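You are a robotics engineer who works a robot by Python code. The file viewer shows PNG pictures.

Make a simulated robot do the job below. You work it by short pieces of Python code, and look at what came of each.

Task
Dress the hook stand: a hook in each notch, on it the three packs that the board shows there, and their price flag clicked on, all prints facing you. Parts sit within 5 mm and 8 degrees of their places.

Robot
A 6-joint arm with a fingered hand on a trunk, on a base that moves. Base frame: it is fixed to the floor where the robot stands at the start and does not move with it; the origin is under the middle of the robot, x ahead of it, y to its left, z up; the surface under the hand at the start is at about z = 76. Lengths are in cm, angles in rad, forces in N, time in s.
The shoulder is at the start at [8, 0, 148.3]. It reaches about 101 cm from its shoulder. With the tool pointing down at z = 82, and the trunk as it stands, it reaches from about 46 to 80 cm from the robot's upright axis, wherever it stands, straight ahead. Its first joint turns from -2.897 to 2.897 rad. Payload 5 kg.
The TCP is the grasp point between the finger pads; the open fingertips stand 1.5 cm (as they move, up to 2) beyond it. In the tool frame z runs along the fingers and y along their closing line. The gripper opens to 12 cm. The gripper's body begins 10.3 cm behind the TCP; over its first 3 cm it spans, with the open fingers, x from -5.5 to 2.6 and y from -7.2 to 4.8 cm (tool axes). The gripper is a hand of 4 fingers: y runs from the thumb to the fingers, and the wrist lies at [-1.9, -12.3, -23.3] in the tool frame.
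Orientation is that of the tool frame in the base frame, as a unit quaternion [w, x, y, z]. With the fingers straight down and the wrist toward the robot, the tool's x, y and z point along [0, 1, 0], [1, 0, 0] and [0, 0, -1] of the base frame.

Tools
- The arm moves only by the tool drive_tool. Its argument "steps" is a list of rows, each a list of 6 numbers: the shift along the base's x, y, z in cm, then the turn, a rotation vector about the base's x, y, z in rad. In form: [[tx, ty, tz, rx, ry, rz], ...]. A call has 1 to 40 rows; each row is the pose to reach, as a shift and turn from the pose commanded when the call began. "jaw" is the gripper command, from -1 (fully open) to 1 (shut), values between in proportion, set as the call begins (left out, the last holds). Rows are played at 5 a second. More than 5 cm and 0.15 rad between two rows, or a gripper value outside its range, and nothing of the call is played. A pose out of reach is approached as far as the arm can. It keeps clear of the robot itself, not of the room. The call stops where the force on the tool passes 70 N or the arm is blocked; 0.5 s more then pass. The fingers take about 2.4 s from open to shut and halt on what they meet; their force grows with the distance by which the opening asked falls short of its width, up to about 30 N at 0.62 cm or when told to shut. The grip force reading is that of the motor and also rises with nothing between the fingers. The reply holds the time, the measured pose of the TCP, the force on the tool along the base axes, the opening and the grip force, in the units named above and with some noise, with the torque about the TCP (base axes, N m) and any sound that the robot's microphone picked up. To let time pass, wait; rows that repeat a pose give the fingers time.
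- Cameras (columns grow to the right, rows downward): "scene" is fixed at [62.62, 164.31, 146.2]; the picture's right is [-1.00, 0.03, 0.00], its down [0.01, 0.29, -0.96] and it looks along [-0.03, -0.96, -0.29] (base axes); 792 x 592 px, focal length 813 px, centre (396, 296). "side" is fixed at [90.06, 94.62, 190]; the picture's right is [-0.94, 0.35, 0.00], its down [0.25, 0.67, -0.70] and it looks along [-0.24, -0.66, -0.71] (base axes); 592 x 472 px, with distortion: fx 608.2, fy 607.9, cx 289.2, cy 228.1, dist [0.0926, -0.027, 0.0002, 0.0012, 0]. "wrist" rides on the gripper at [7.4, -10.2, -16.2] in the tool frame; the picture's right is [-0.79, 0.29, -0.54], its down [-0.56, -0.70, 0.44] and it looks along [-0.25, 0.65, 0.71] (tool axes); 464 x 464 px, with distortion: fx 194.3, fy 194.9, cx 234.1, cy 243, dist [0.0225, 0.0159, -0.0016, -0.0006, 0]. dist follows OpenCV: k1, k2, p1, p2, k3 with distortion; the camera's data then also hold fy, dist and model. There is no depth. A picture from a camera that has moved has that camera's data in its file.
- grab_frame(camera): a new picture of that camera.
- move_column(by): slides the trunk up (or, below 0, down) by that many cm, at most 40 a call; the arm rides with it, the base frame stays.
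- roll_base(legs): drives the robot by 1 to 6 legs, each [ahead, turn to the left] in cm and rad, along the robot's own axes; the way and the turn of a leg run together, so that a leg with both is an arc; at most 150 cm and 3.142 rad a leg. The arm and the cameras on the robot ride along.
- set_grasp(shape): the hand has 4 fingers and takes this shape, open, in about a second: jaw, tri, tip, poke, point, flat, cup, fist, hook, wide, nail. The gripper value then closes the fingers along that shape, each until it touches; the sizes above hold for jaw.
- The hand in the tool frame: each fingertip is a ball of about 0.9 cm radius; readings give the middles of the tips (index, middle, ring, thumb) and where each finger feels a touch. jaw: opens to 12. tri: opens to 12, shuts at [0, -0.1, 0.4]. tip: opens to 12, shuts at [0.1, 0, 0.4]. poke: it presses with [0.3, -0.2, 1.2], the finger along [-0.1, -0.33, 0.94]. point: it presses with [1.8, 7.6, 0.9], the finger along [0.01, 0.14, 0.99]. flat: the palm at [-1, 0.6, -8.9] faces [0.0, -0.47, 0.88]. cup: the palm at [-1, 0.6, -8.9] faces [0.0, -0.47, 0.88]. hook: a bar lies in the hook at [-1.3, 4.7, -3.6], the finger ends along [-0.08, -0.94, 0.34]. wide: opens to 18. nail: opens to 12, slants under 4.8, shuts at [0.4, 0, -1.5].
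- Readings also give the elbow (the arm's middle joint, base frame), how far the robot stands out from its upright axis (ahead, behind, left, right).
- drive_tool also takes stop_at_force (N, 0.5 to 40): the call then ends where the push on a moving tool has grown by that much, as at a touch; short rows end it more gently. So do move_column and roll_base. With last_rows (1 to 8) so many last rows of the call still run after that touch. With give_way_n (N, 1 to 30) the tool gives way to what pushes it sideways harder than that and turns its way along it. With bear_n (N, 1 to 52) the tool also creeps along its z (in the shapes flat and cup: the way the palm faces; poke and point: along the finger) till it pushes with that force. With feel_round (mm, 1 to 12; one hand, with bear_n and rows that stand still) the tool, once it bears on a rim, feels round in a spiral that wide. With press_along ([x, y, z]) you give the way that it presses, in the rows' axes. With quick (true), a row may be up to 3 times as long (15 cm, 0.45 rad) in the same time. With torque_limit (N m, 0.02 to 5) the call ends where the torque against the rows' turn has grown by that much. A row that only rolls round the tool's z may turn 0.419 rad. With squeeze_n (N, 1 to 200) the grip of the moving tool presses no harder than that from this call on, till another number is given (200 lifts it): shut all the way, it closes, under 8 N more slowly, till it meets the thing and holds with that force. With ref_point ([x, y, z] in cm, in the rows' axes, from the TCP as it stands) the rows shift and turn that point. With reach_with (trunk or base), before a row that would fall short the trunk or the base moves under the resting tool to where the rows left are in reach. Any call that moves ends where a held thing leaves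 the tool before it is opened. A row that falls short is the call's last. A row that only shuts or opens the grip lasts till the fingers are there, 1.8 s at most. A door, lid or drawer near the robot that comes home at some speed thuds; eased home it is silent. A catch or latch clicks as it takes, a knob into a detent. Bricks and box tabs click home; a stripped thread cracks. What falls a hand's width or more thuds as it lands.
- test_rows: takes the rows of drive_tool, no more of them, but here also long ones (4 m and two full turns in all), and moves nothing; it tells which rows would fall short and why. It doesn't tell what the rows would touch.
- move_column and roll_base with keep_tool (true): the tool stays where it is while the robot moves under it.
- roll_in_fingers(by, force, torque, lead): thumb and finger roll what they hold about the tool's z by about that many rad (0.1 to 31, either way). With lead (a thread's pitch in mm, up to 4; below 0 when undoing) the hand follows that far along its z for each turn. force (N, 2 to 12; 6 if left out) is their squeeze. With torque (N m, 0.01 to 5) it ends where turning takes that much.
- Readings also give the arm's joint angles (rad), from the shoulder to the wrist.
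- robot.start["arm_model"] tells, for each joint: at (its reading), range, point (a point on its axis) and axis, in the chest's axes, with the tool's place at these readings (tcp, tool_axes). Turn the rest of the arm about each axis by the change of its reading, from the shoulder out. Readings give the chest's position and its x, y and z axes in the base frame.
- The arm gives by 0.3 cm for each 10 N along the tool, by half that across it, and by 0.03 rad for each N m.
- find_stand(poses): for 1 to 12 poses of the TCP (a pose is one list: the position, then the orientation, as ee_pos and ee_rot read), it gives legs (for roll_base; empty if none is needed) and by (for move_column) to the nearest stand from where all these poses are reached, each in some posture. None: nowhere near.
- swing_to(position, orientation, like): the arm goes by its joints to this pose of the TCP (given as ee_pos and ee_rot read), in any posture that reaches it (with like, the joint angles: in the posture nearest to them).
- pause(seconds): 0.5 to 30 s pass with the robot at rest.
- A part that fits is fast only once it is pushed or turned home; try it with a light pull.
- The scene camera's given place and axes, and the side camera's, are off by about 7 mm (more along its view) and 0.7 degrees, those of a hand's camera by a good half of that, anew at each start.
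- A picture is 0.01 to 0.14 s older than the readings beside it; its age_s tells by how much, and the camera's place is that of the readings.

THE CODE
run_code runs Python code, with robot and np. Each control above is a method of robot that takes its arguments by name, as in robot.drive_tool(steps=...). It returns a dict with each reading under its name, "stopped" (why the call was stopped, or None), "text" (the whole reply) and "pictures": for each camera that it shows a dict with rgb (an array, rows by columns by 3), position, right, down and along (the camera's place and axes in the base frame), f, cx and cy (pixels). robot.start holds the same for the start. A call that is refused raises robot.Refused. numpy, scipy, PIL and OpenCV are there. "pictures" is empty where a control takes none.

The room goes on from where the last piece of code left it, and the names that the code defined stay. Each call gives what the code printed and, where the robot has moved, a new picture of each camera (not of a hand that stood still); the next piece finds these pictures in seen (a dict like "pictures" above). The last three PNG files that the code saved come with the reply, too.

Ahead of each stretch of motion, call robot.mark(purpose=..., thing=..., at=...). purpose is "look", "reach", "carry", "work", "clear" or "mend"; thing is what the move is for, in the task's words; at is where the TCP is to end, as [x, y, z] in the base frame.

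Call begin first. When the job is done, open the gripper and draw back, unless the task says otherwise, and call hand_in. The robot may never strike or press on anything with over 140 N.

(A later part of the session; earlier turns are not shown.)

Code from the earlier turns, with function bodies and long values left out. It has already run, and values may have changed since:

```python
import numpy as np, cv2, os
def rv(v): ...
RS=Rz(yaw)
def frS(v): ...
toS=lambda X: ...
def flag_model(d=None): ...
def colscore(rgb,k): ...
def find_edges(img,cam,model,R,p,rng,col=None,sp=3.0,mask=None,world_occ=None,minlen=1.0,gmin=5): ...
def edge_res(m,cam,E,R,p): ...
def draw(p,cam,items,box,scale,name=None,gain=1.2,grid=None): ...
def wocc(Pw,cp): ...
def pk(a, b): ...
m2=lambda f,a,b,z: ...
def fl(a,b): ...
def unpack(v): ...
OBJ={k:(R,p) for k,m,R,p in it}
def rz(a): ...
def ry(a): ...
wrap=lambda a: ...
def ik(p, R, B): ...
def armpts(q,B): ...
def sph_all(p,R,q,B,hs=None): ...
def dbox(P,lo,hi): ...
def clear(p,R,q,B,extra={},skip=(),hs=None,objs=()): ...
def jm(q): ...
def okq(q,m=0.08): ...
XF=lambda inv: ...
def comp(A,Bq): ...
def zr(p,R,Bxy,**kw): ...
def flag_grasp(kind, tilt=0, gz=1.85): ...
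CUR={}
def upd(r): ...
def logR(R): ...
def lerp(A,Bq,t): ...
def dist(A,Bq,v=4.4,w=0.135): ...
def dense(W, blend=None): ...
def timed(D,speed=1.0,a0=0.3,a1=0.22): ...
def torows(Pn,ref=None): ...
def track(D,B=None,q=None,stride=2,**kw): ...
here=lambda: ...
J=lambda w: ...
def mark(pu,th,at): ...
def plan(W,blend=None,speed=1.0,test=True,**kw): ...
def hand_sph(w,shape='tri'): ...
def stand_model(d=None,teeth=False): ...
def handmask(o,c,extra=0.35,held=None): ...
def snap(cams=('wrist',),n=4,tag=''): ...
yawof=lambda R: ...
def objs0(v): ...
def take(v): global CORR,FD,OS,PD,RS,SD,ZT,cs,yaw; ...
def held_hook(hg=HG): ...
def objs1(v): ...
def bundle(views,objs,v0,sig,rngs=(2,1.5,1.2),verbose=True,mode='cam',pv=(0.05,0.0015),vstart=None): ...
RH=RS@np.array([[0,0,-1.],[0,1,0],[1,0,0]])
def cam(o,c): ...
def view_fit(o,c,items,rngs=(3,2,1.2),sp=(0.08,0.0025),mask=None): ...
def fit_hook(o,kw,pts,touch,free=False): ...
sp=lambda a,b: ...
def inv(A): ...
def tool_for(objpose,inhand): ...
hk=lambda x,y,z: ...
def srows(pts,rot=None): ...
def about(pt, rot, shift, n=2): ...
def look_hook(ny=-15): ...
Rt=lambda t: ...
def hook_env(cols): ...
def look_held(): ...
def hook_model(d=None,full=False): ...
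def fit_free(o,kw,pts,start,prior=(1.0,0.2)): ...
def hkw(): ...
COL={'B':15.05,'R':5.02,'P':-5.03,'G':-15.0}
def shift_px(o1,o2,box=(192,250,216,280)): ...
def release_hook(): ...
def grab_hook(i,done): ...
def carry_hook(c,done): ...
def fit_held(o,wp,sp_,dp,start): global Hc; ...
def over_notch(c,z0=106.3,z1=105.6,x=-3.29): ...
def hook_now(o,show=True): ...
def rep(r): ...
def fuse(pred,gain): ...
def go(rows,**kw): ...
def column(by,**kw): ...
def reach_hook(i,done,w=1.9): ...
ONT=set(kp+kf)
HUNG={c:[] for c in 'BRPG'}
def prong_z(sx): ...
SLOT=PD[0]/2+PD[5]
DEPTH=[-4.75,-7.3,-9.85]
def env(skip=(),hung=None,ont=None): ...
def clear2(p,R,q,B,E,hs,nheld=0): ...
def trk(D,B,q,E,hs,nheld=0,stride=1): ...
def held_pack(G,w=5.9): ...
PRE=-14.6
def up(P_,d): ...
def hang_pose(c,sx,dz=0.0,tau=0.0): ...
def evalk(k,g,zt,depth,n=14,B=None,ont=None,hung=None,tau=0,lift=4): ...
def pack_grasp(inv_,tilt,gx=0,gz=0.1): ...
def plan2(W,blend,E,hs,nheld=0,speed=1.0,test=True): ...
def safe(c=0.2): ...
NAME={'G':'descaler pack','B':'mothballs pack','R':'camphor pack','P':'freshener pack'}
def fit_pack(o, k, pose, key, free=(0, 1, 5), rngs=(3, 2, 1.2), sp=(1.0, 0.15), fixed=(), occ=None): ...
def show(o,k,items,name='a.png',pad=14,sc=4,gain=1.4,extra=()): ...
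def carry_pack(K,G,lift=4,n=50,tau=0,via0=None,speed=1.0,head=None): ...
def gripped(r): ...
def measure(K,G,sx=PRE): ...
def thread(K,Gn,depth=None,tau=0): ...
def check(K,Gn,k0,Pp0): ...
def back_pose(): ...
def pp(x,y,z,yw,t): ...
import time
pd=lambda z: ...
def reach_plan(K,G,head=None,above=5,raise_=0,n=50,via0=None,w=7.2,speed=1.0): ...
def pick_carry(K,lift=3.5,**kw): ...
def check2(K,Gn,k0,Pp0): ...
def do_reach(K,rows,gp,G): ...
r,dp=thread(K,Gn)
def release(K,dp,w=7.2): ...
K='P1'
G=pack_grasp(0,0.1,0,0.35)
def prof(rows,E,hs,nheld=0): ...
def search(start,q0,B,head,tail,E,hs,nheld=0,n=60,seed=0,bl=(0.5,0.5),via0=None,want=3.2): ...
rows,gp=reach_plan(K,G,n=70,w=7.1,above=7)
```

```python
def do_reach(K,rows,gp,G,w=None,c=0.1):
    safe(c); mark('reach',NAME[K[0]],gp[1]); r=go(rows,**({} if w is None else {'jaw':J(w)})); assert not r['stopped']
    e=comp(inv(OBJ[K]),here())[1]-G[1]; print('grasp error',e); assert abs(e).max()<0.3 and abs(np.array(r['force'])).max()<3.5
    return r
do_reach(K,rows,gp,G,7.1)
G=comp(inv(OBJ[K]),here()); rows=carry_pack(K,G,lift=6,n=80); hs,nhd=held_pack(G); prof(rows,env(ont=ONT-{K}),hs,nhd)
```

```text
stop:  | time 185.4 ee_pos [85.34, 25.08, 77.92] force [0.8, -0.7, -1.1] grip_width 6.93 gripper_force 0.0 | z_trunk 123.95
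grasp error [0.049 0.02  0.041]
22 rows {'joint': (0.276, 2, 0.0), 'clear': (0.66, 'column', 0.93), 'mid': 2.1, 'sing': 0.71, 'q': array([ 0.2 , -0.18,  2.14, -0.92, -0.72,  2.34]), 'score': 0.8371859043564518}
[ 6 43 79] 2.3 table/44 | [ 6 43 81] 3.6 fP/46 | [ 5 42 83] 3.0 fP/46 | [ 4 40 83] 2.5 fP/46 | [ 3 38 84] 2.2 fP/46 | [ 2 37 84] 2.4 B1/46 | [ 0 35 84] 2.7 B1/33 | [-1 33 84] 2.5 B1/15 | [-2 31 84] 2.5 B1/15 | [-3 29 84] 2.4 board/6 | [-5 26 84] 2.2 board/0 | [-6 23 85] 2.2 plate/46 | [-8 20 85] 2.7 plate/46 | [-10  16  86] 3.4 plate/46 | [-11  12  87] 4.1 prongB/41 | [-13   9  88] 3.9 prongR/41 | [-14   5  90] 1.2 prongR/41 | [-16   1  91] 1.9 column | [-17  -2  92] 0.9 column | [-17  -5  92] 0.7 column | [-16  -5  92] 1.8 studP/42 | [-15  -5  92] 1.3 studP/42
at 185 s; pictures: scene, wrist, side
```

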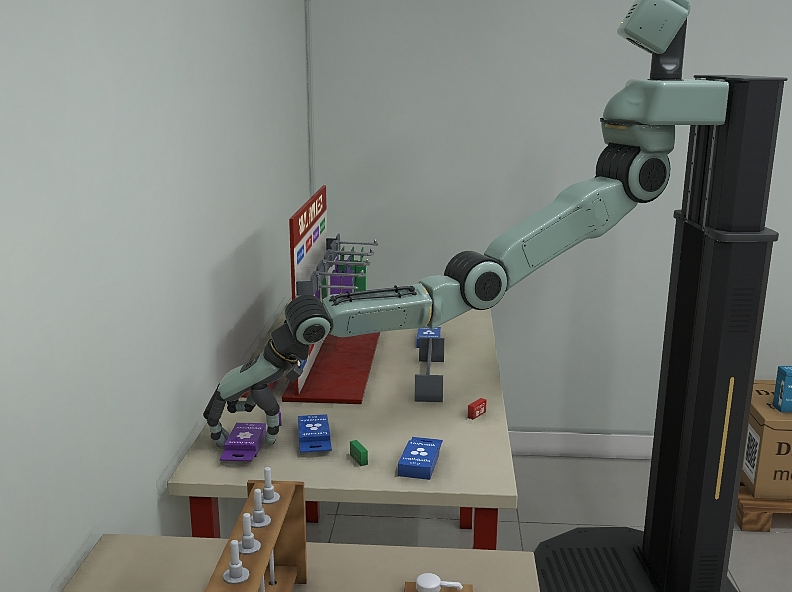

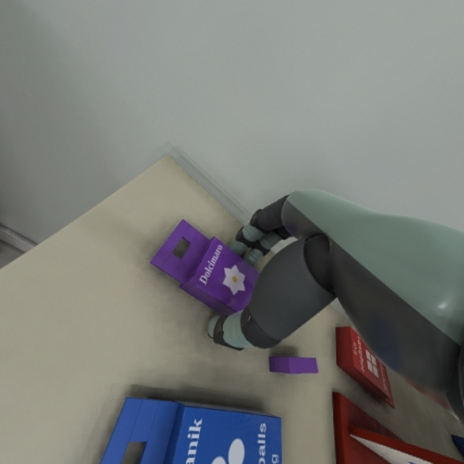

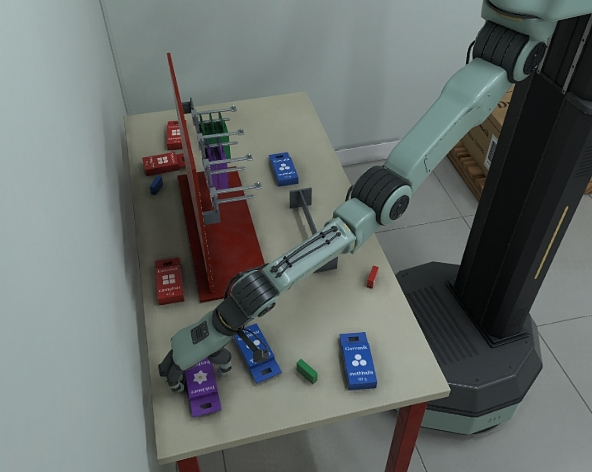

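```python
def clear3(p,R,q,B,E,hs,nheld=0):
    A,nh=sph_all(p,R,q,B,hs); P=toS(A[:,:3]); ks,Rr,lo,hi,o=E
    Q=np.einsum('bnj,bjk->bnk',P[None]-o[:,None],Rr); d=np.maximum(lo[:,None]-Q,Q-hi[:,None]); D=np.sqrt((np.maximum(d,0)**2).sum(2))+np.minimum(d.max(2),0)-A[:,3]
    if ks[0]=='table':
        D[0,[0,1,5,6,15,16]]+=0.5
    D[:,nh:]-=0.7; m=D.min()
    Q=(A[:,:3]-np.array([B[0],B[1],0]))@rz(B[2]); c=(dbox(Q,[-22,-11,0],[-4,11,160])-A[:,3]).min()
    S_,E_,F_,W_=armpts(q,B); H=A[:nh]; u=(W_-F_)/np.linalg.norm(W_-F_); t=np.clip((H[:,:3]-F_)@u,-8,19)
    c=min(c,(np.linalg.norm(H[:,:3]-F_-t[:,None]*u,axis=1)-H[:,3]-3.2)[np.r_[0:18,30:min(32,nh)]].min())
    return m,c
def pcost(start,W,blend,q0,B,E,hs,nheld,want,slope=0.4):
    D=dense([start]+W,blend); D=D[::3]+[D[-1]]; q=q0.copy(); cl=[]; pen=0; Lq=0
    s=np.r_[0,np.cumsum([np.linalg.norm(D[i][1]-D[i+1][1]) for i in range(len(D)-1)])]
    for R,p in D:
        so=ik(p,R,B)
        if not so: return 99+0.0
        qn=min([q+wrap(s_-q) for s_ in so],key=lambda s_:abs(s_-q).sum()); Lq+=max(0,abs(qn-q).max()-0.11); q=qn
        m=jm(q); m[2]=min(m[2],q[2]-0.3); c,cs=clear3(p,R,q,B,E,hs,nheld); cl.append((c,cs,m.min(),abs(q[4])))
    cl=np.array(cl); req=np.minimum(want,np.minimum(cl[0,0]-0.1+slope*np.maximum(s-1.5,0),cl[-1,0]-0.1+slope*np.maximum(s[-1]-s-1.5,0)))
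    v=np.maximum(req-cl[:,0],0); Ls=sum(dist(D[j],D[j+1]) for j in range(len(D)-1))
    return v.max()*0.6+v.sum()*0.03+max(0,min(1.0,cl[0,1],cl[-1,1])-cl[:,1].min())*0.6+max(0,min(0.15,cl[0,2],cl[-1,2])-cl[:,2].min())*8+max(0,min(0.4,cl[0,3],cl[-1,3])-cl[:,3].min())*4+0.03*Ls+0.1*Lq
def search(start,q0,B,head,tail,E,hs,nheld=0,n=60,seed=0,bl=(0.5,0.5),via0=None,want=3.2):
    rs=np.random.RandomState(seed); A=head[-1] if head else start; Z=tail[0]; x=np.zeros(6) if via0 is None else np.array(via0,float); sg=np.array([5,5,5,.25,.25,.25]); m=lerp(A,Z,0.5)
    blend=[bl[0]]*len(head)+[0.5]+[bl[1]]*(len(tail)-1); mk=lambda y:head+[(rv(y[3:])@m[0],m[1]+RS@y[:3])]+tail
    f=lambda y:pcost(start,mk(y),blend,q0,B,E,hs,nheld,want)+0.004*np.linalg.norm(y/sg); best=f(x)
    for i in range(n):
        y=x+sg*rs.randn(6)*(1.0,0.4,0.2)[i%3]*(1.6 if best>50 else 1); c=f(y)
        if c<best: best,x=c,y
    W=mk(x); D=dense([start]+W,blend); t=trk(D,B,q0,E,hs,nheld,stride=3); Ls=sum(dist(D[j],D[j+1]) for j in range(len(D)-1)); CUR['via']=x; CUR['cost']=best-0.03*Ls
    return W,blend,t,Ls
t0=time.time(); rows=carry_pack(K,G,lift=6,n=120); print(time.time()-t0,CUR['via'],CUR['cost']); prof(rows,env(ont=ONT-{K}),hs,nhd)
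```

```text
25 rows {'joint': (0.276, 2, 0.0), 'clear': (-0.14, 'column', 0.85), 'mid': 0.8, 'sing': 0.71, 'q': array([ 0.2 , -0.18,  2.14, -0.92, -0.72,  2.34]), 'score': -0.23333333333333336}
18.012343883514404 [-11.514   6.368  -0.36   -0.896  -0.286  -0.423] 0.7454432641195345
[ 6 43 79] 2.3 table/44 | [ 6 43 81] 3.6 fP/46 | [ 5 42 83] 3.3 fP/46 | [ 2 40 84] 3.5 fP/46 | [ 0 39 85] 3.8 B1/46 | [-2 37 85] 4.1 B1/15 | [-4 35 86] 4.1 B1/15 | [-7 34 86] 4.3 B1/15 | [-9 32 86] 5.0 B1/37 | [-11  30  87] 5.9 table/51 | [-13  27  87] 5.3 table/52 | [-15  24  88] 4.9 table/52 | [-16  21  88] 4.4 table/53 | [-17  18  89] 3.6 fR/48 | [-18  16  89] 3.3 fR/48 | [-18  13  90] 3.2 prongB/41 | [-18  10  90] 3.4 column | [-18   7  91] 2.1 column | [-18   4  91] 1.0 column | [-18   2  91] 0.2 column | [-18  -1  92] -0.1 column | [-18  -3  92] 0.0 column | [-17  -5  92] 0.7 column | [-16  -5  92] 1.8 studP/42 | [-15  -5  92] 1.3 studP/42
at 185 s; pictures: scene, wrist, side
```

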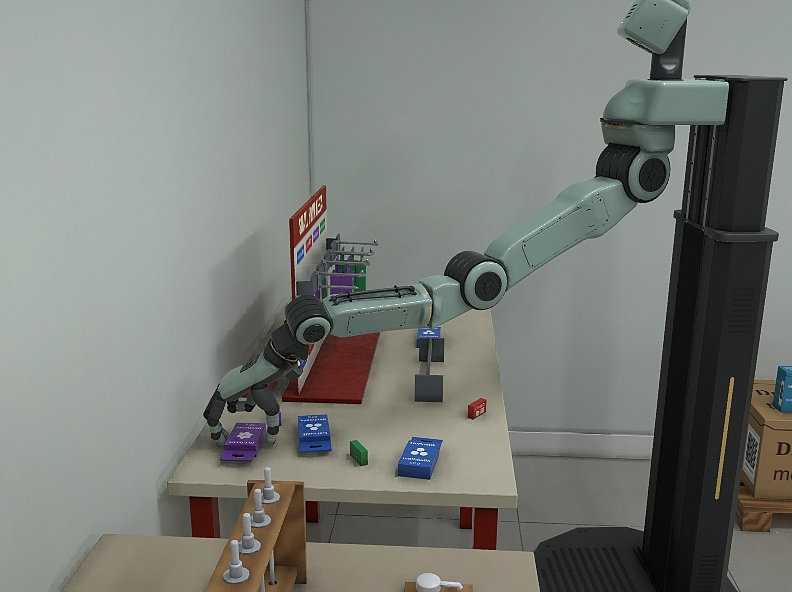

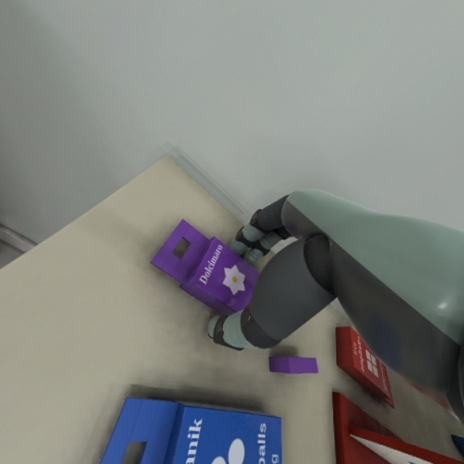

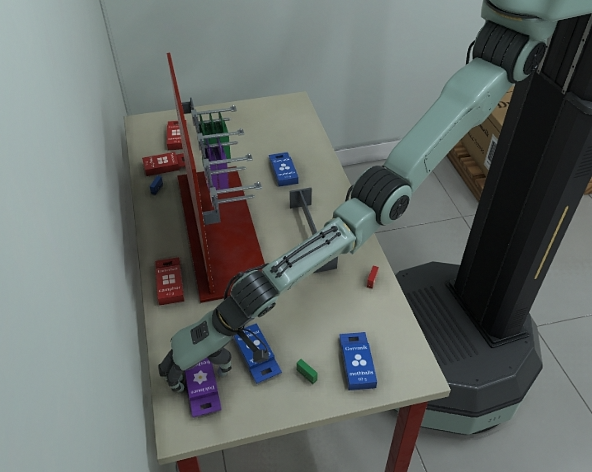

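```python
def search2(start,q0,B,head,tail,E,hs,nheld=0,n=200,seed=0,x0=None,want=3.2,ft=True,fh=False):
    rs=np.random.RandomState(seed); A=head[-1] if head else start; Z=tail[0]; x=np.zeros(18)
    if x0 is not None: x[:len(x0)]=x0
    sg=np.r_[[5,5,5,.25,.25,.25],np.array([1,1,1,.1,.1,.1])*ft,np.array([1,1,1,.1,.1,.1])*fh]; m=lerp(A,Z,0.5); mv=lambda P,y:(rv(y[3:])@P[0],P[1]+RS@y[:3])
    blend=[0.5]*(len(head)+len(tail)); mk=lambda y:(head[:-1]+[mv(head[-1],y[12:])] if head else [])+[mv(m,y[:6]),mv(tail[0],y[6:12])]+tail[1:]
    f=lambda y:pcost(start,mk(y),blend,q0,B,E,hs,nheld,want)+0.006*np.linalg.norm(y/(sg+1e-9)); best=f(x)
    for i in range(n):
        y=x+sg*rs.randn(18)*(rs.rand(18)<0.45)*(1.0,0.5,0.25)[i%3]*(1.6 if best>50 else 1); c=f(y)
        if c<best:
            y2=y+(y-x); c2=f(y2); best,x=(c2,y2) if c2<c else (c,y)
    W=mk(x); D=dense([start]+W,blend); Ls=sum(dist(D[j],D[j+1]) for j in range(len(D)-1)); CUR['via']=x; CUR['cost']=best-0.03*Ls; print('cost',round(CUR['cost'],2),x.round(2))
    return W,blend
def carry2(K,G,lift=4,n=200,x0=None,speed=1.0,head=None,fh=False):
    c=K[0]; hs,nhd=held_pack(G); E=env(ont=ONT-{K})
    W,bl=search2(here(),CUR['q'],CUR['B'],head or [up(here(),lift)],[comp(hang_pose(c,PRE-3.2,0),G),comp(hang_pose(c,PRE,0),G)],E,hs,nhd,n=n,x0=x0,fh=fh)
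    rows=plan2(W,bl,E,hs,nhd,speed=speed); prof(rows,E,hs,nhd); return rows
rows=carry2(K,G,lift=6,x0=[-9,5,0,-.6,-.1,-.3])
```

```text
cost 0.03 [-10.99   8.59  -2.41  -0.76  -0.13  -0.27  -0.05   0.06   0.19   0.06   0.06  -0.09   0.     0.     0.     0.     0.     0.  ]
24 rows {'joint': (0.276, 2, 0.0), 'clear': (1.22, 'column', 0.84), 'mid': 1.4, 'sing': 0.72, 'q': array([ 0.2 , -0.18,  2.14, -0.92, -0.72,  2.34]), 'score': 0.5610564127172356}
[ 6 43 79] 2.3 table/44 | [ 6 43 81] 3.6 fP/46 | [ 4 42 83] 3.3 fP/46 | [ 2 40 84] 3.5 B1/46 | [-1 39 84] 3.3 B1/46 | [-3 37 85] 3.6 B1/46 | [-6 35 85] 3.5 B1/15 | [-8 33 85] 4.0 B1/37 | [-11  31  85] 4.9 B1/37 | [-13  28  86] 5.2 plate/46 | [-14  26  86] 5.4 plate/46 | [-16  23  87] 5.7 rackL/47 | [-17  20  87] 5.4 rackL/47 | [-17  17  88] 5.4 rackL/17 | [-18  14  89] 3.7 prongB/41 | [-18  11  89] 3.6 prongB/41 | [-18   8  90] 2.7 column | [-18   5  90] 1.9 column | [-18   2  91] 1.4 column | [-18  -1  92] 1.2 column | [-18  -3  92] 1.4 column | [-17  -5  92] 1.9 column | [-16  -5  92] 1.6 studP/42 | [-15  -5  92] 1.3 studP/42
at 185 s; pictures: scene, wrist, side
```

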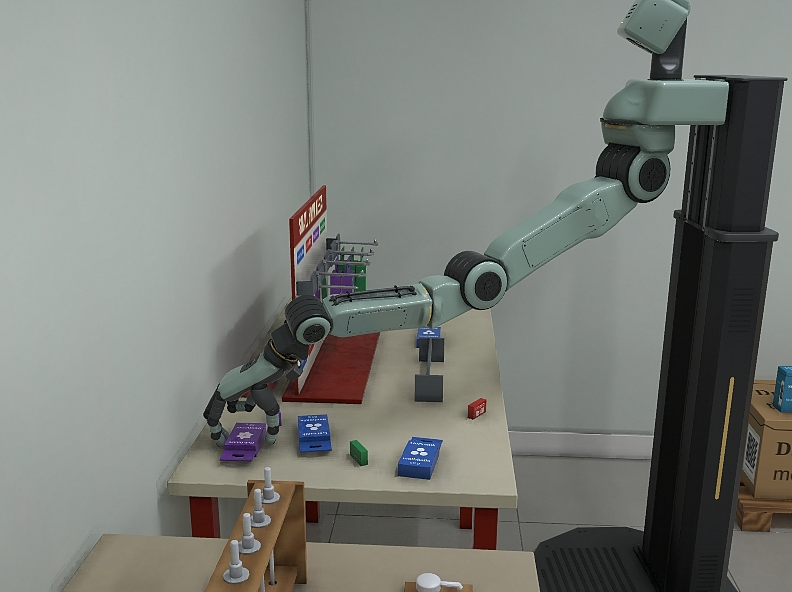

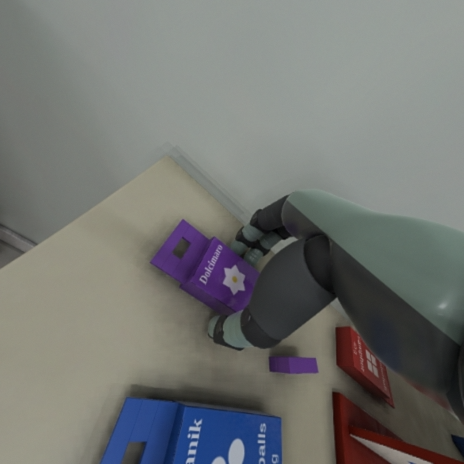

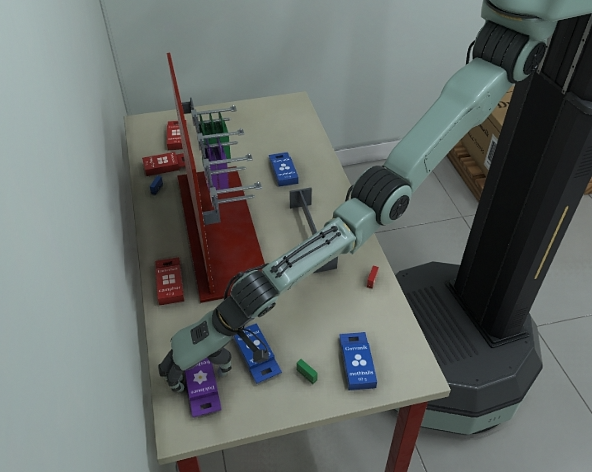

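```python
def do_carry(K,G,rows):
    safe(); r=go([[0]*6],jaw=1,squeeze_n=12); assert gripped(r)
    c=K[0]; mark('carry',NAME[c],comp(hang_pose(c,DEPTH[len(HUNG[c])],-.3),G)[1]); r=go(rows); ONT.discard(K); assert not r['stopped']
    return measure(K,G)
V,k,Pp,Gn=do_carry(K,G,rows)
```

```text
stop:  | time 186.9 ee_pos [85.33, 25.07, 77.92] force [0.4, 0.1, 0.4] mean force [-0.1, 0.02, 0.25] grip_width 5.22 gripper_force 11.8 touch [[1.05, 2.86, 0.44], [-1.1, 2.75, 0.36], None, [0.02, -2.92, 0.28]] | z_trunk 123.95
stop:  | time 192.4 ee_pos [58.84, -21.01, 92.31] force [-0.3, 0.4, -0.1] grip_width 5.13 gripper_force 11.9 touch [[1.2, 2.84, 0.42], [-1.18, 2.85, 0.5], None, [0.0, -2.86, 0.34]] | z_trunk 123.95
view [-0.188  0.015  0.05  -0.001  0.002 -0.001] med 0.18 106
fit P1 [-0.064 -0.093  0.197 -0.002 -0.001  0.002] sd [0.009 0.028 0.039 0.01  0.008 0.004] n [160, 37, 18] med 0.16
slot [-14.773  -5.264  98.868] vs prong -5.03 98.95 turn [-0.003  0.    -0.005]
at 192 s; pictures: scene, wrist, side, a.png
```

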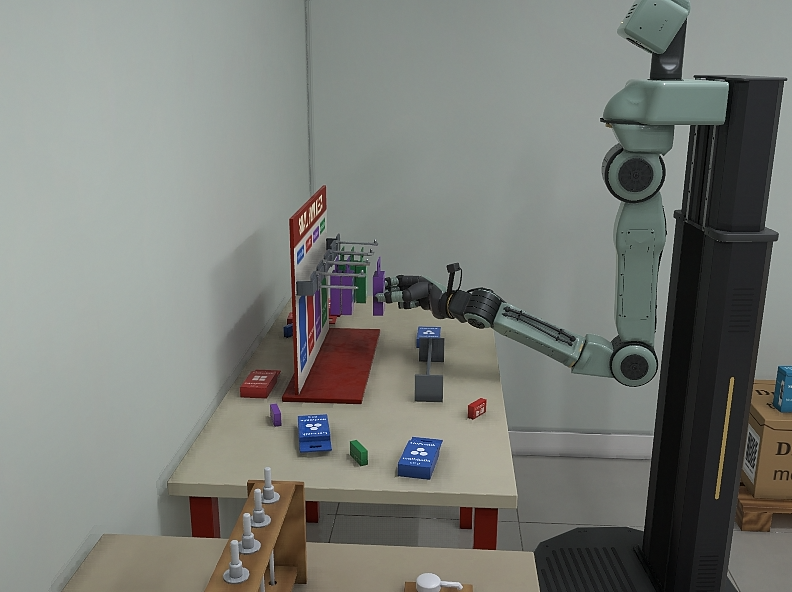

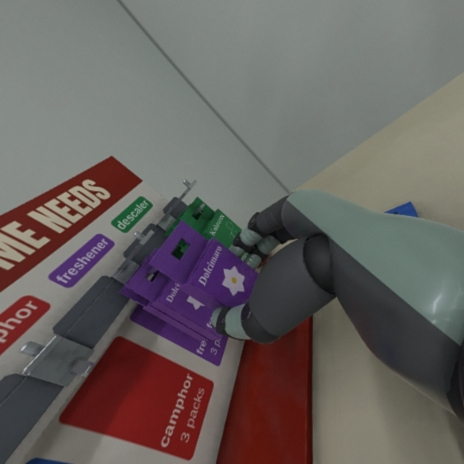

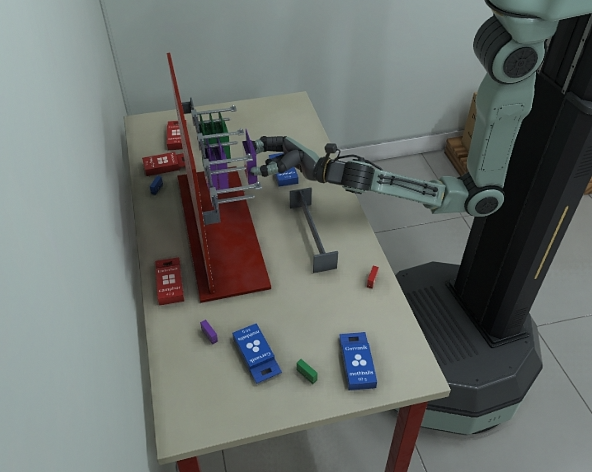

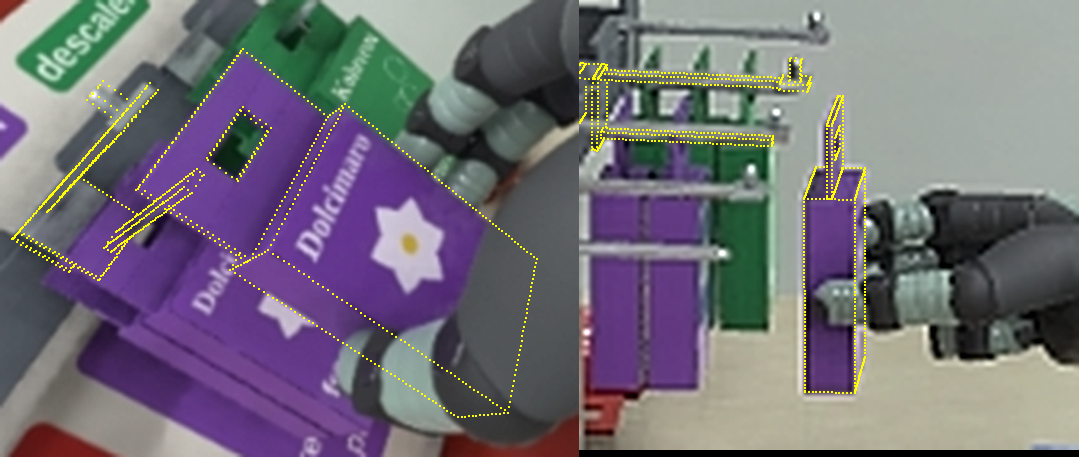

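```python
r,dp=thread(K,Gn); s,P2=check2(K,Gn,k,Pp)
HG={'B':[],'R':[],'P':DEPTH,'G':DEPTH}
for g in ((0,0.1,0,0.35),(0,0.2,0,0.35)):
    evalk('B1',g,124,-4.75,n=10,lift=5,hung=HG)
```

```text
7 rows {'joint': (0.425, 2, 0.0), 'clear': (0.83, 'hungP/0', 0.95), 'mid': 1.0, 'sing': 0.72, 'q': array([ 0.19, -0.06,  2.02, -0.93, -0.73,  2.35]), 'score': 0.39178523244654506}
stop:  | time 194.9 ee_pos [63.76, -21.01, 92.21] force [-0.6, 0.4, 3.2] grip_width 5.11 gripper_force 11.7 touch [[1.24, 2.77, 0.52], [-1.21, 2.78, 0.56], None, [0.01, -2.99, 0.36]] | z_trunk 123.95
fit P1 [ 0.074  0.151  0.063  0.01  -0.051 -0.006] sd [0.021 0.061 0.043 0.01  0.009 0.006] n [114, 34, 25] med 0.15
slot [-10.086  -4.797  98.76 ] prong z 99.0 turn [ 0.005 -0.054  0.014]
124 B1 (0, 0.1, 0, 0.35) pick 2.48 table/0 [ 1.46 -1.38] rows 18 (0.368, 5, 0.97) (1.3, 'studB/42', 0.99) 0.92 [-0.42 -0.07  2.03 -1.33 -1.24  2.63] | in: (0.361, 5, 0.93) (4.11, 'board/0', 0.93) 1.13
124 B1 (0, 0.2, 0, 0.35) pick 2.37 table/0 [ 1.43 -1.4 ] rows 18 (0.438, 2, 0.89) (1.3, 'studB/42', 0.99) 1.02 [-0.42 -0.04  2.08 -1.24 -1.3   2.48] | in: (0.481, 2, 0.0) (3.87, 'prongB/18', 0.93) 1.19
at 195 s; pictures: scene, wrist, side, a.png
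```

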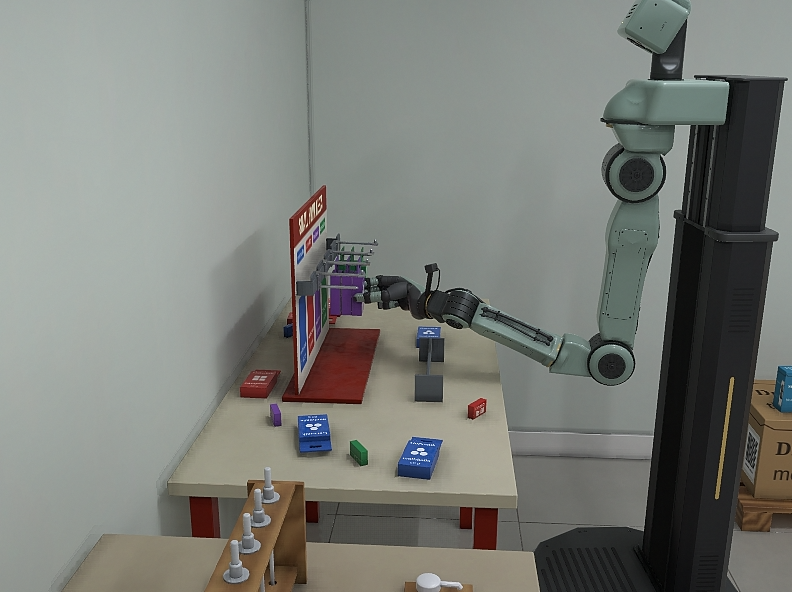

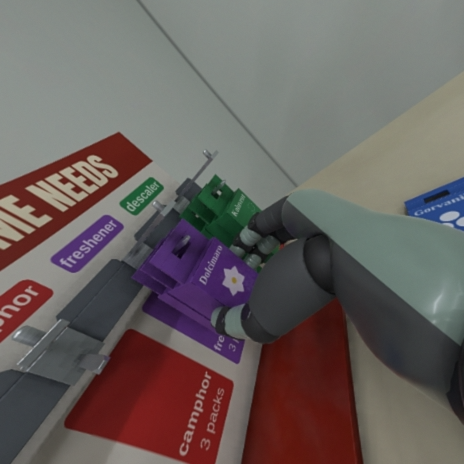

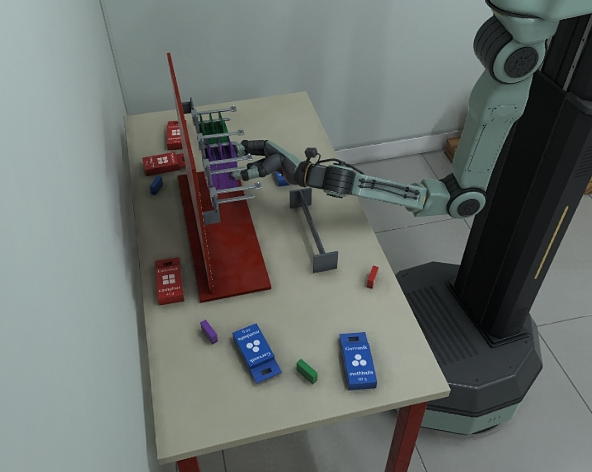

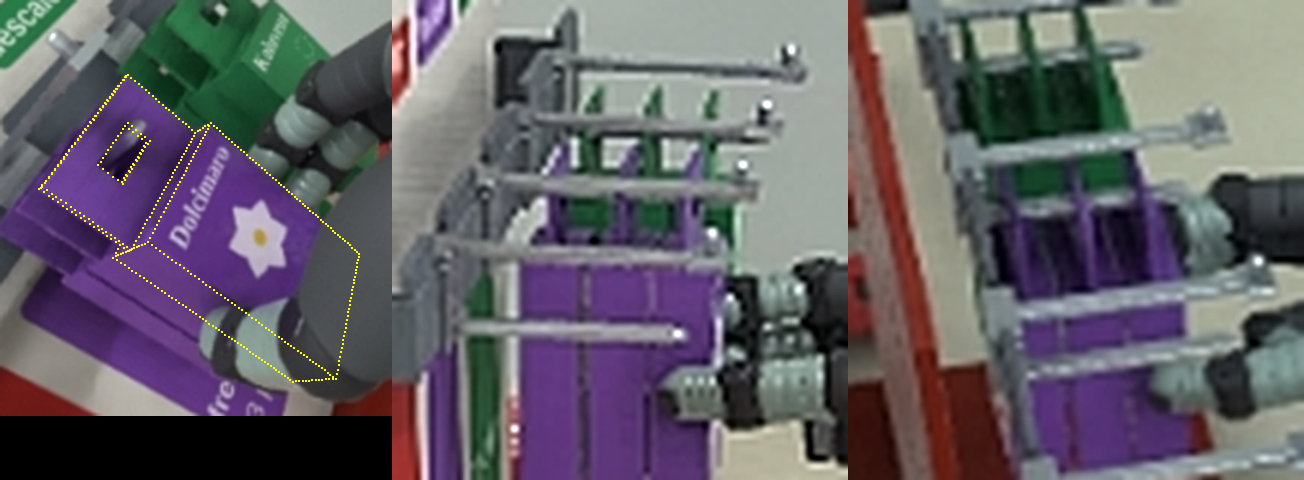

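```python
def thread(K,Gn,depth=None,tau=0):
    c=K[0]; depth=DEPTH[len(HUNG[c])] if depth is None else depth
    W=[comp(hang_pose(c,-13.4,0.03,tau),Gn),comp(hang_pose(c,depth-0.25,0.03),Gn),comp(hang_pose(c,depth,-0.17),Gn)]
    rows=plan2(W,[0.3,0.3],env(),hand_sph(5.9),speed=0.2); safe(0.1)
    r=go(rows,stop_at_force=3.5); return r,depth
def reach2(K,G,head=None,above=6,n=160,x0=None,w=7.2,speed=1.0,fh=True,gp=None):
    gp=comp(OBJ[K],G) if gp is None else gp; E=env(); hs=hand_sph(w); head=[back_pose()] if head is None else head
    W,bl=search2(here(),CUR['q'],CUR['B'],head,[up(gp,above),gp],E,hs,0,n=n,x0=x0,ft=False,fh=fh and len(head)>0)
    rows=plan2(W,bl,E,hs,speed=speed); prof(rows,E,hs); return rows,gp
r=release(K,dp)
K='B1'; G=pack_grasp(0,0.15,0,0.35)
rows,gp=reach2(K,G,fh=False)
```

```text
stop:  | time 196.3 ee_pos [63.84, -21.15, 92.07] force [0.2, 0.2, 0.1] mean force [-0.02, -0.27, 1.11] grip_width 7.21 gripper_force 0.1 | z_trunk 123.95
cost 0.02 [ 3.03 14.89 -2.16 -0.36 -0.07 -0.24  0.    0.    0.    0.    0.    0.    0.    0.    0.    0.    0.    0.  ]
23 rows {'joint': (0.401, 2, 0.16), 'clear': (0.63, 'B1/15', 0.99), 'mid': 1.7, 'sing': 0.72, 'q': array([-0.4 ,  0.54,  1.44, -0.3 , -1.39,  0.2 ]), 'score': 0.6608752249938512}
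[-11  -5  92] 0.7 hungP/5 | [-14  -5  92] 1.7 hungP/0 | [-16  -3  92] 1.6 column | [-16   1  91] 1.0 column | [-16   5  90] 1.7 column | [-15   9  90] 3.2 column | [-14  13  89] 5.2 column | [-13  17  88] 5.0 prongB/2 | [-12  20  88] 4.9 prongB/2 | [-11  24  87] 5.4 prongB/7 | [-10  27  87] 6.5 fR/36 | [-10  29  86] 5.9 B1/15 | [-9 31 86] 5.2 B1/15 | [-8 33 85] 4.7 B1/15 | [-8 35 85] 4.5 B1/15 | [-7 35 85] 4.5 B1/15 | [-7 36 84] 4.4 B1/15 | [-7 37 84] 4.2 B1/15 | [-6 38 83] 3.9 B1/15 | [-6 38 82] 3.1 B1/15 | [-6 39 80] 1.3 B1/0 | [-6 39 79] 0.6 B1/15 | [-6 39 78] 0.6 B1/15
at 196 s; pictures: scene, wrist, side
```

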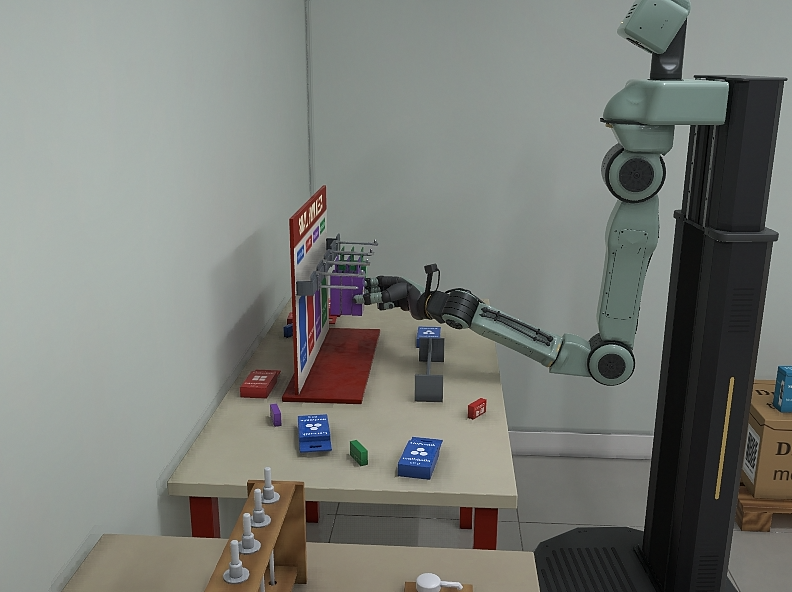

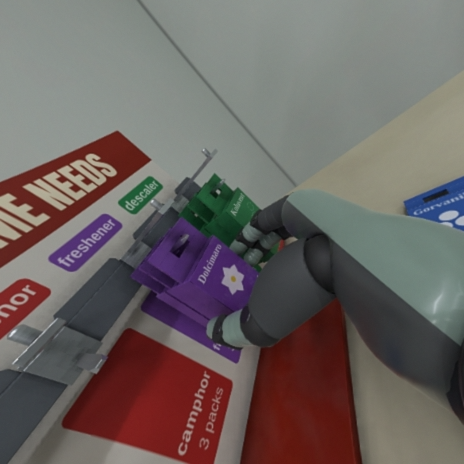

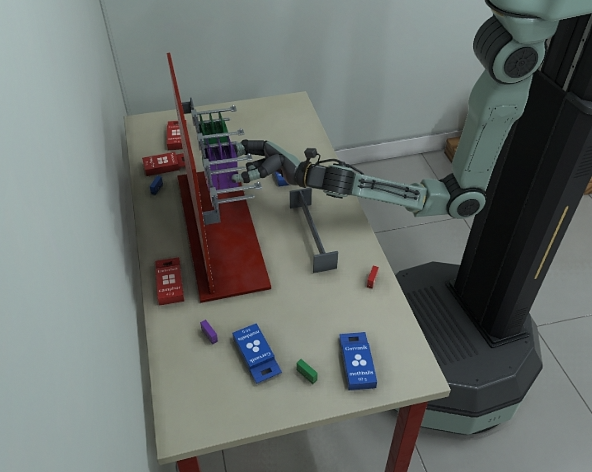

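```python
do_reach(K,rows,gp,G)
G=comp(inv(OBJ[K]),here()); rows=carry2(K,G,lift=5,n=160,x0=[-5,3,0,0,0,0])
```

```text
stop:  | time 201.3 ee_pos [72.8, 21.84, 77.77] force [0.0, -0.3, -0.7] grip_width 7.21 gripper_force 0.0 | z_trunk 123.95
grasp error [ 0.004  0.021 -0.04 ]
cost 0.01 [-5.35 -1.66 -1.52  0.1  -0.11 -0.08  0.84  0.24  0.02 -0.01  0.03  0.07  0.    0.    0.    0.    0.    0.  ]
21 rows {'joint': (0.374, 2, 0.62), 'clear': (1.3, 'studB/42', 0.99), 'mid': 2.9, 'sing': 1.03, 'q': array([-0.42, -0.06,  2.06, -1.28, -1.27,  2.55]), 'score': 1.1445904620702805}
[-6 39 79] 2.3 table/44 | [-6 39 81] 3.5 fG/43 | [-7 37 82] 4.1 fG/43 | [-8 36 83] 5.0 fG/43 | [-9 35 84] 5.8 table/46 | [-11  33  84] 5.8 table/46 | [-12  32  84] 5.7 table/46 | [-13  30  85] 5.7 table/46 | [-14  29  85] 5.5 plate/44 | [-15  28  86] 5.4 plate/44 | [-16  26  86] 5.7 plate/44 | [-17  25  87] 4.9 column | [-17  23  87] 3.7 column | [-17  22  88] 3.0 column | [-18  20  89] 2.9 column | [-18  19  90] 3.1 column | [-18  17  91] 2.8 studB/41 | [-17  16  92] 2.5 studB/41 | [-17  15  92] 2.4 studB/42 | [-16  15  92] 1.7 studB/42 | [-15  15  92] 1.3 studB/42
at 201 s; pictures: scene, wrist, side
```

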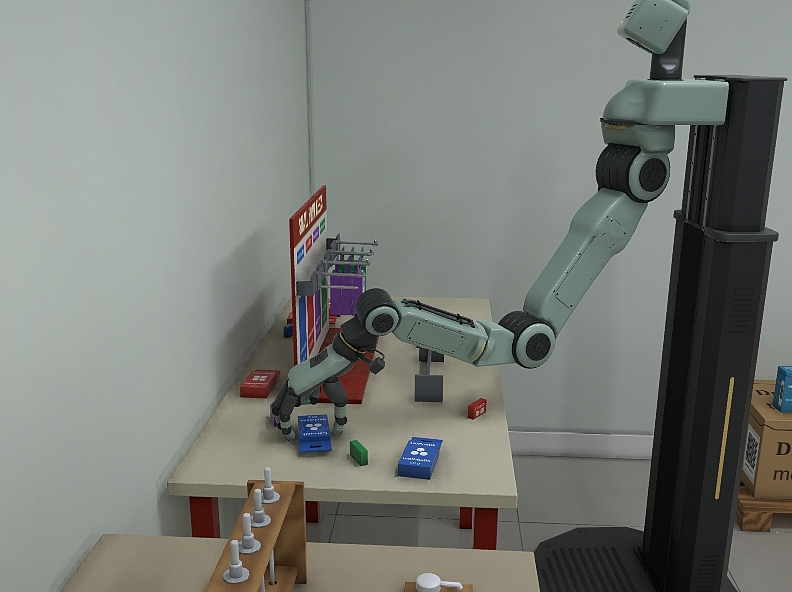

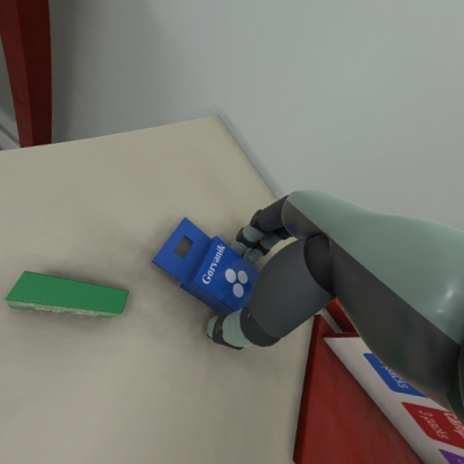

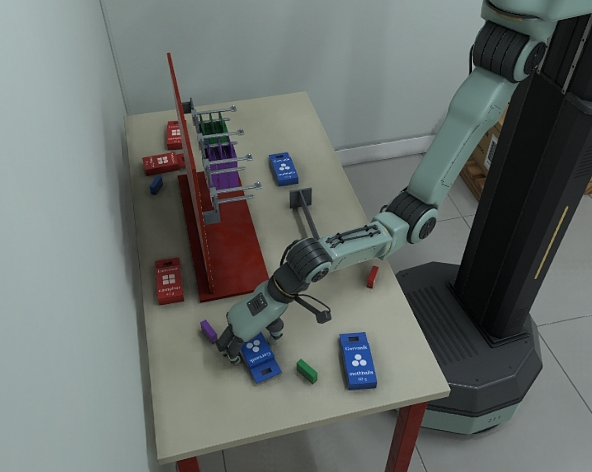

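```python
def aligned(K,Pp,tol=0.5):
    s=toS(Pp[1]+Pp[0]@[SLOT,0,0]); return abs(s[1]-COL[K[0]])<tol and abs(s[2]-98.95)<tol and abs(s[0]-PRE)<0.6 and np.linalg.norm(logR(RS.T@Pp[0]@RH.T@RS))<0.05
V,k,Pp,Gn=do_carry(K,G,rows); assert aligned(K,Pp)
import shutil; shutil.copy('a.png','b.png')
r,dp=thread(K,Gn); s,P2=check2(K,Gn,k,Pp)
```

```text
stop:  | time 202.6 ee_pos [72.8, 21.85, 77.78] force [0.1, 0.2, 0.6] mean force [0.01, -0.26, -0.25] grip_width 5.27 gripper_force 11.9 touch [[1.14, 2.76, 0.48], [-1.08, 2.7, 0.5], None, [0.01, -3.09, 0.43]] | z_trunk 123.95
stop:  | time 207.1 ee_pos [60.99, -0.81, 92.36] force [0.7, -0.1, -0.1] grip_width 5.02 gripper_force 11.6 touch [[1.0, 2.55, 0.53], [-1.23, 2.59, 0.52], None, [-0.06, -3.13, 0.33]] | z_trunk 123.95
view [-0.184  0.091 -0.037  0.001  0.002 -0.   ] med 0.2 193
fit B1 [-0.322  0.261  0.305  0.007  0.007 -0.003] sd [0.015 0.032 0.035 0.008 0.008 0.006] n [143, 34, 27] med 0.14
slot [-14.86   15.258  98.647] vs prong 15.05 98.95 turn [0.003 0.008 0.008]
13 rows {'joint': (0.444, 5, 0.95), 'clear': (3.65, 'prongB/18', 0.86), 'mid': 3.8, 'sing': 1.15, 'q': array([-0.3 ,  0.16,  1.81, -1.25, -1.15,  2.56]), 'score': 1.5070843216663867}
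stop:  | time 211.6 ee_pos [71.1, -1.96, 92.87] force [0.7, -0.3, -0.5] grip_width 5.02 gripper_force 12.4 touch [[1.15, 2.56, 0.46], [-1.22, 2.64, 0.53], None, [-0.01, -3.11, 0.32]] | z_trunk 123.95
fit B1 [ 0.055  0.031  0.065  0.001 -0.004 -0.004] sd [0.019 0.026 0.036 0.009 0.008 0.006] n [122, 55, 23] med 0.17
slot [-4.592 15.066 99.21 ] prong z 99.14 turn [ 0.006 -0.006  0.   ]
at 212 s; pictures: scene, wrist, side, b.png, a.png
```

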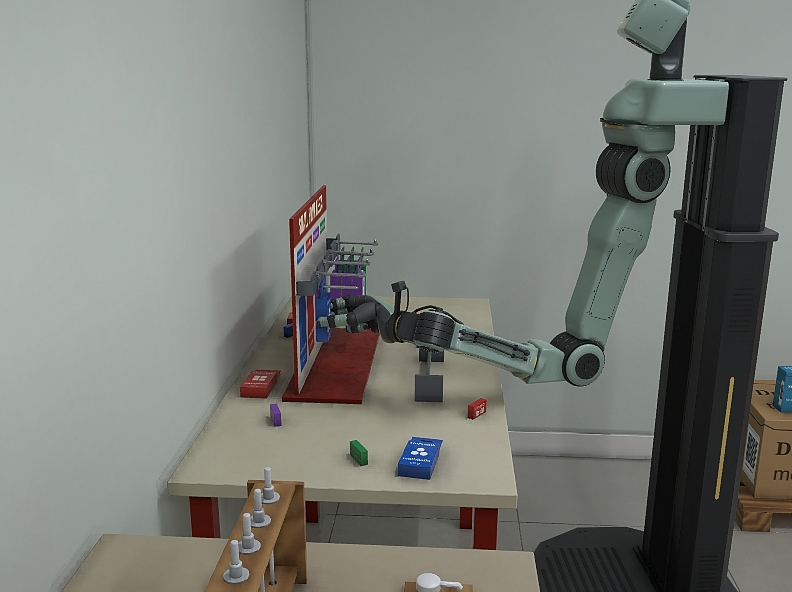

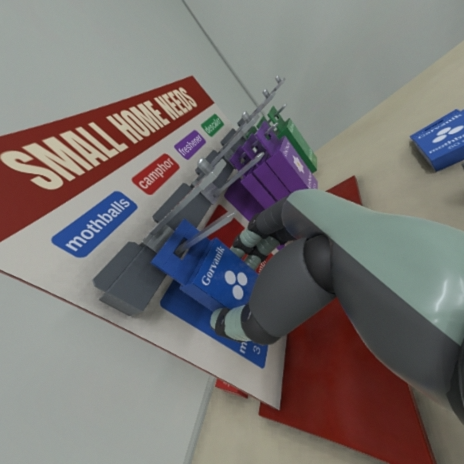

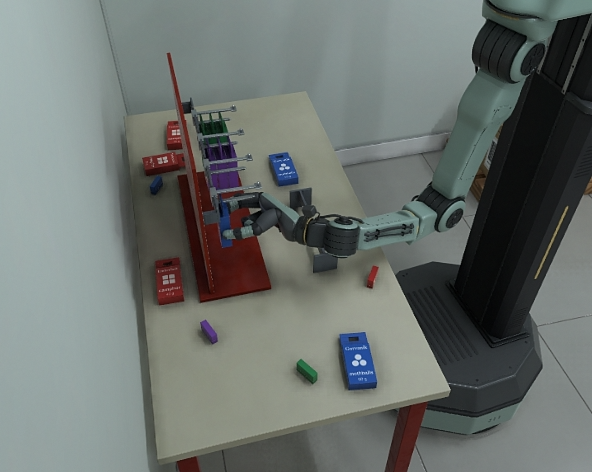

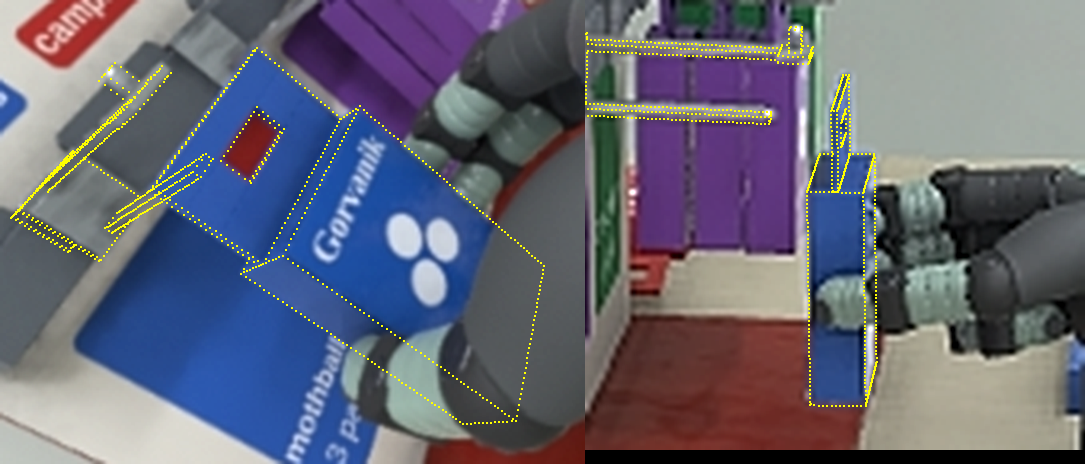

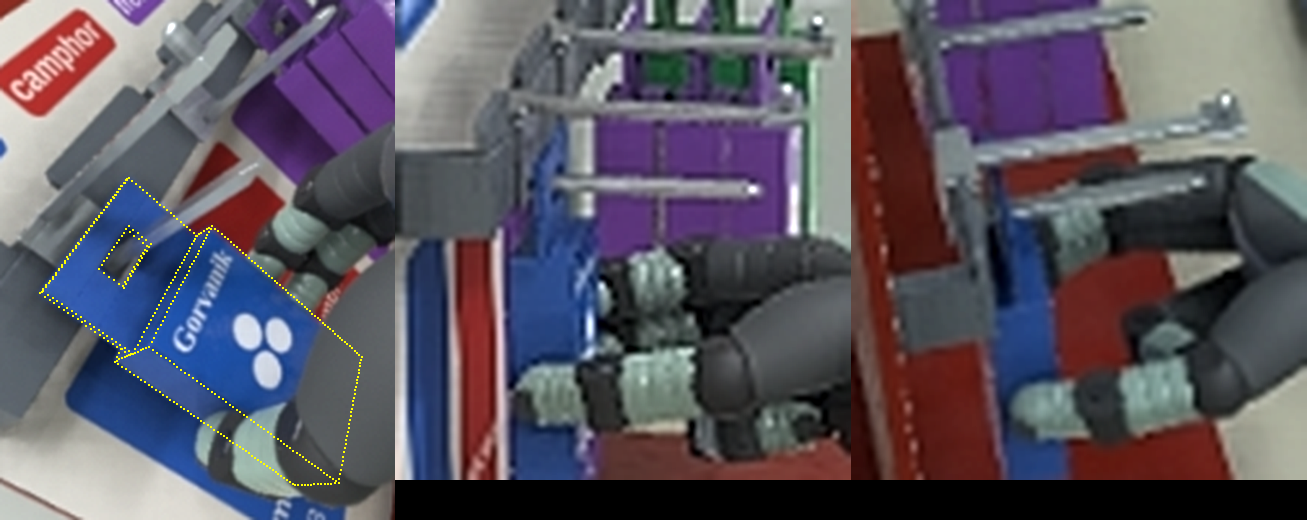

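```python
r=release(K,dp)
K='R1'; print(toS(OBJ[K][1]),yawof(RS.T@OBJ[K][0]))
E=env(ont=ONT-{K})
for zt in (124,):
  for iv in (1,0):
    for t in (-0.3,-0.4,-0.5,-0.6,-0.7,-0.8):
        for gx in (0,-2.5):
            G=pack_grasp(iv,t,gx,0.5); gp=comp(OBJ[K],G); B=(0,0,0,zt); so=[q for q in ik(gp[1],gp[0],B) if q[4]<0]
            if not so: print(zt,iv,t,gx,'no'); continue
            c=clear2(gp[1],gp[0],so[0],B,E,hand_sph(7.2)); print(zt,iv,t,gx,np.round(c[0],2),c[1],so[0].round(2),jm(so[0]).min().round(2))
```

```text
stop:  | time 213.1 ee_pos [71.05, -1.96, 92.9] force [0.0, -0.4, 0.4] mean force [0.1, -0.12, -0.24] grip_width 7.25 gripper_force 0.2 | z_trunk 123.95
[ 9.746 16.607 77.078] -1.6043221075465057
124 1 -0.3 0 -4.34 bar/32 [-0.08  0.83  0.89 -0.41 -1.14  0.17] 0.85
124 1 -0.3 -2.5 -2.05 board/29 [-0.11  0.86  0.84 -0.43 -1.13  0.22] 0.81
124 1 -0.4 0 -2.65 board/29 [-0.11  0.86  0.83 -0.52 -1.14  0.2 ] 0.79
124 1 -0.4 -2.5 -0.31 board/28 [-0.14  0.88  0.77 -0.54 -1.13  0.25] 0.74
124 1 -0.5 0 -0.84 board/29 [-0.14  0.88  0.75 -0.63 -1.13  0.24] 0.72
124 1 -0.5 -2.5 -0.14 wall/7 [-0.18  0.92  0.68 -0.66 -1.12  0.29] 0.64
124 1 -0.6 0 -0.08 wall/7 [-0.17  0.92  0.65 -0.75 -1.11  0.29] 0.61
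124 1 -0.6 -2.5 -0.16 wall/7 [-0.2   0.97  0.54 -0.78 -1.1   0.36] 0.51
124 1 -0.7 0 -0.09 wall/7 [-0.2   0.98  0.49 -0.88 -1.09  0.37] 0.45
124 1 -0.7 -2.5 no
124 1 -0.8 0 no
124 1 -0.8 -2.5 no
124 0 -0.3 0 no
124 0 -0.3 -2.5 no
124 0 -0.4 0 no
124 0 -0.4 -2.5 no
124 0 -0.5 0 no
124 0 -0.5 -2.5 no
124 0 -0.6 0 no
124 0 -0.6 -2.5 no
124 0 -0.7 0 no
124 0 -0.7 -2.5 no
124 0 -0.8 0 no
124 0 -0.8 -2.5 no
at 213 s; pictures: scene, wrist, side
```

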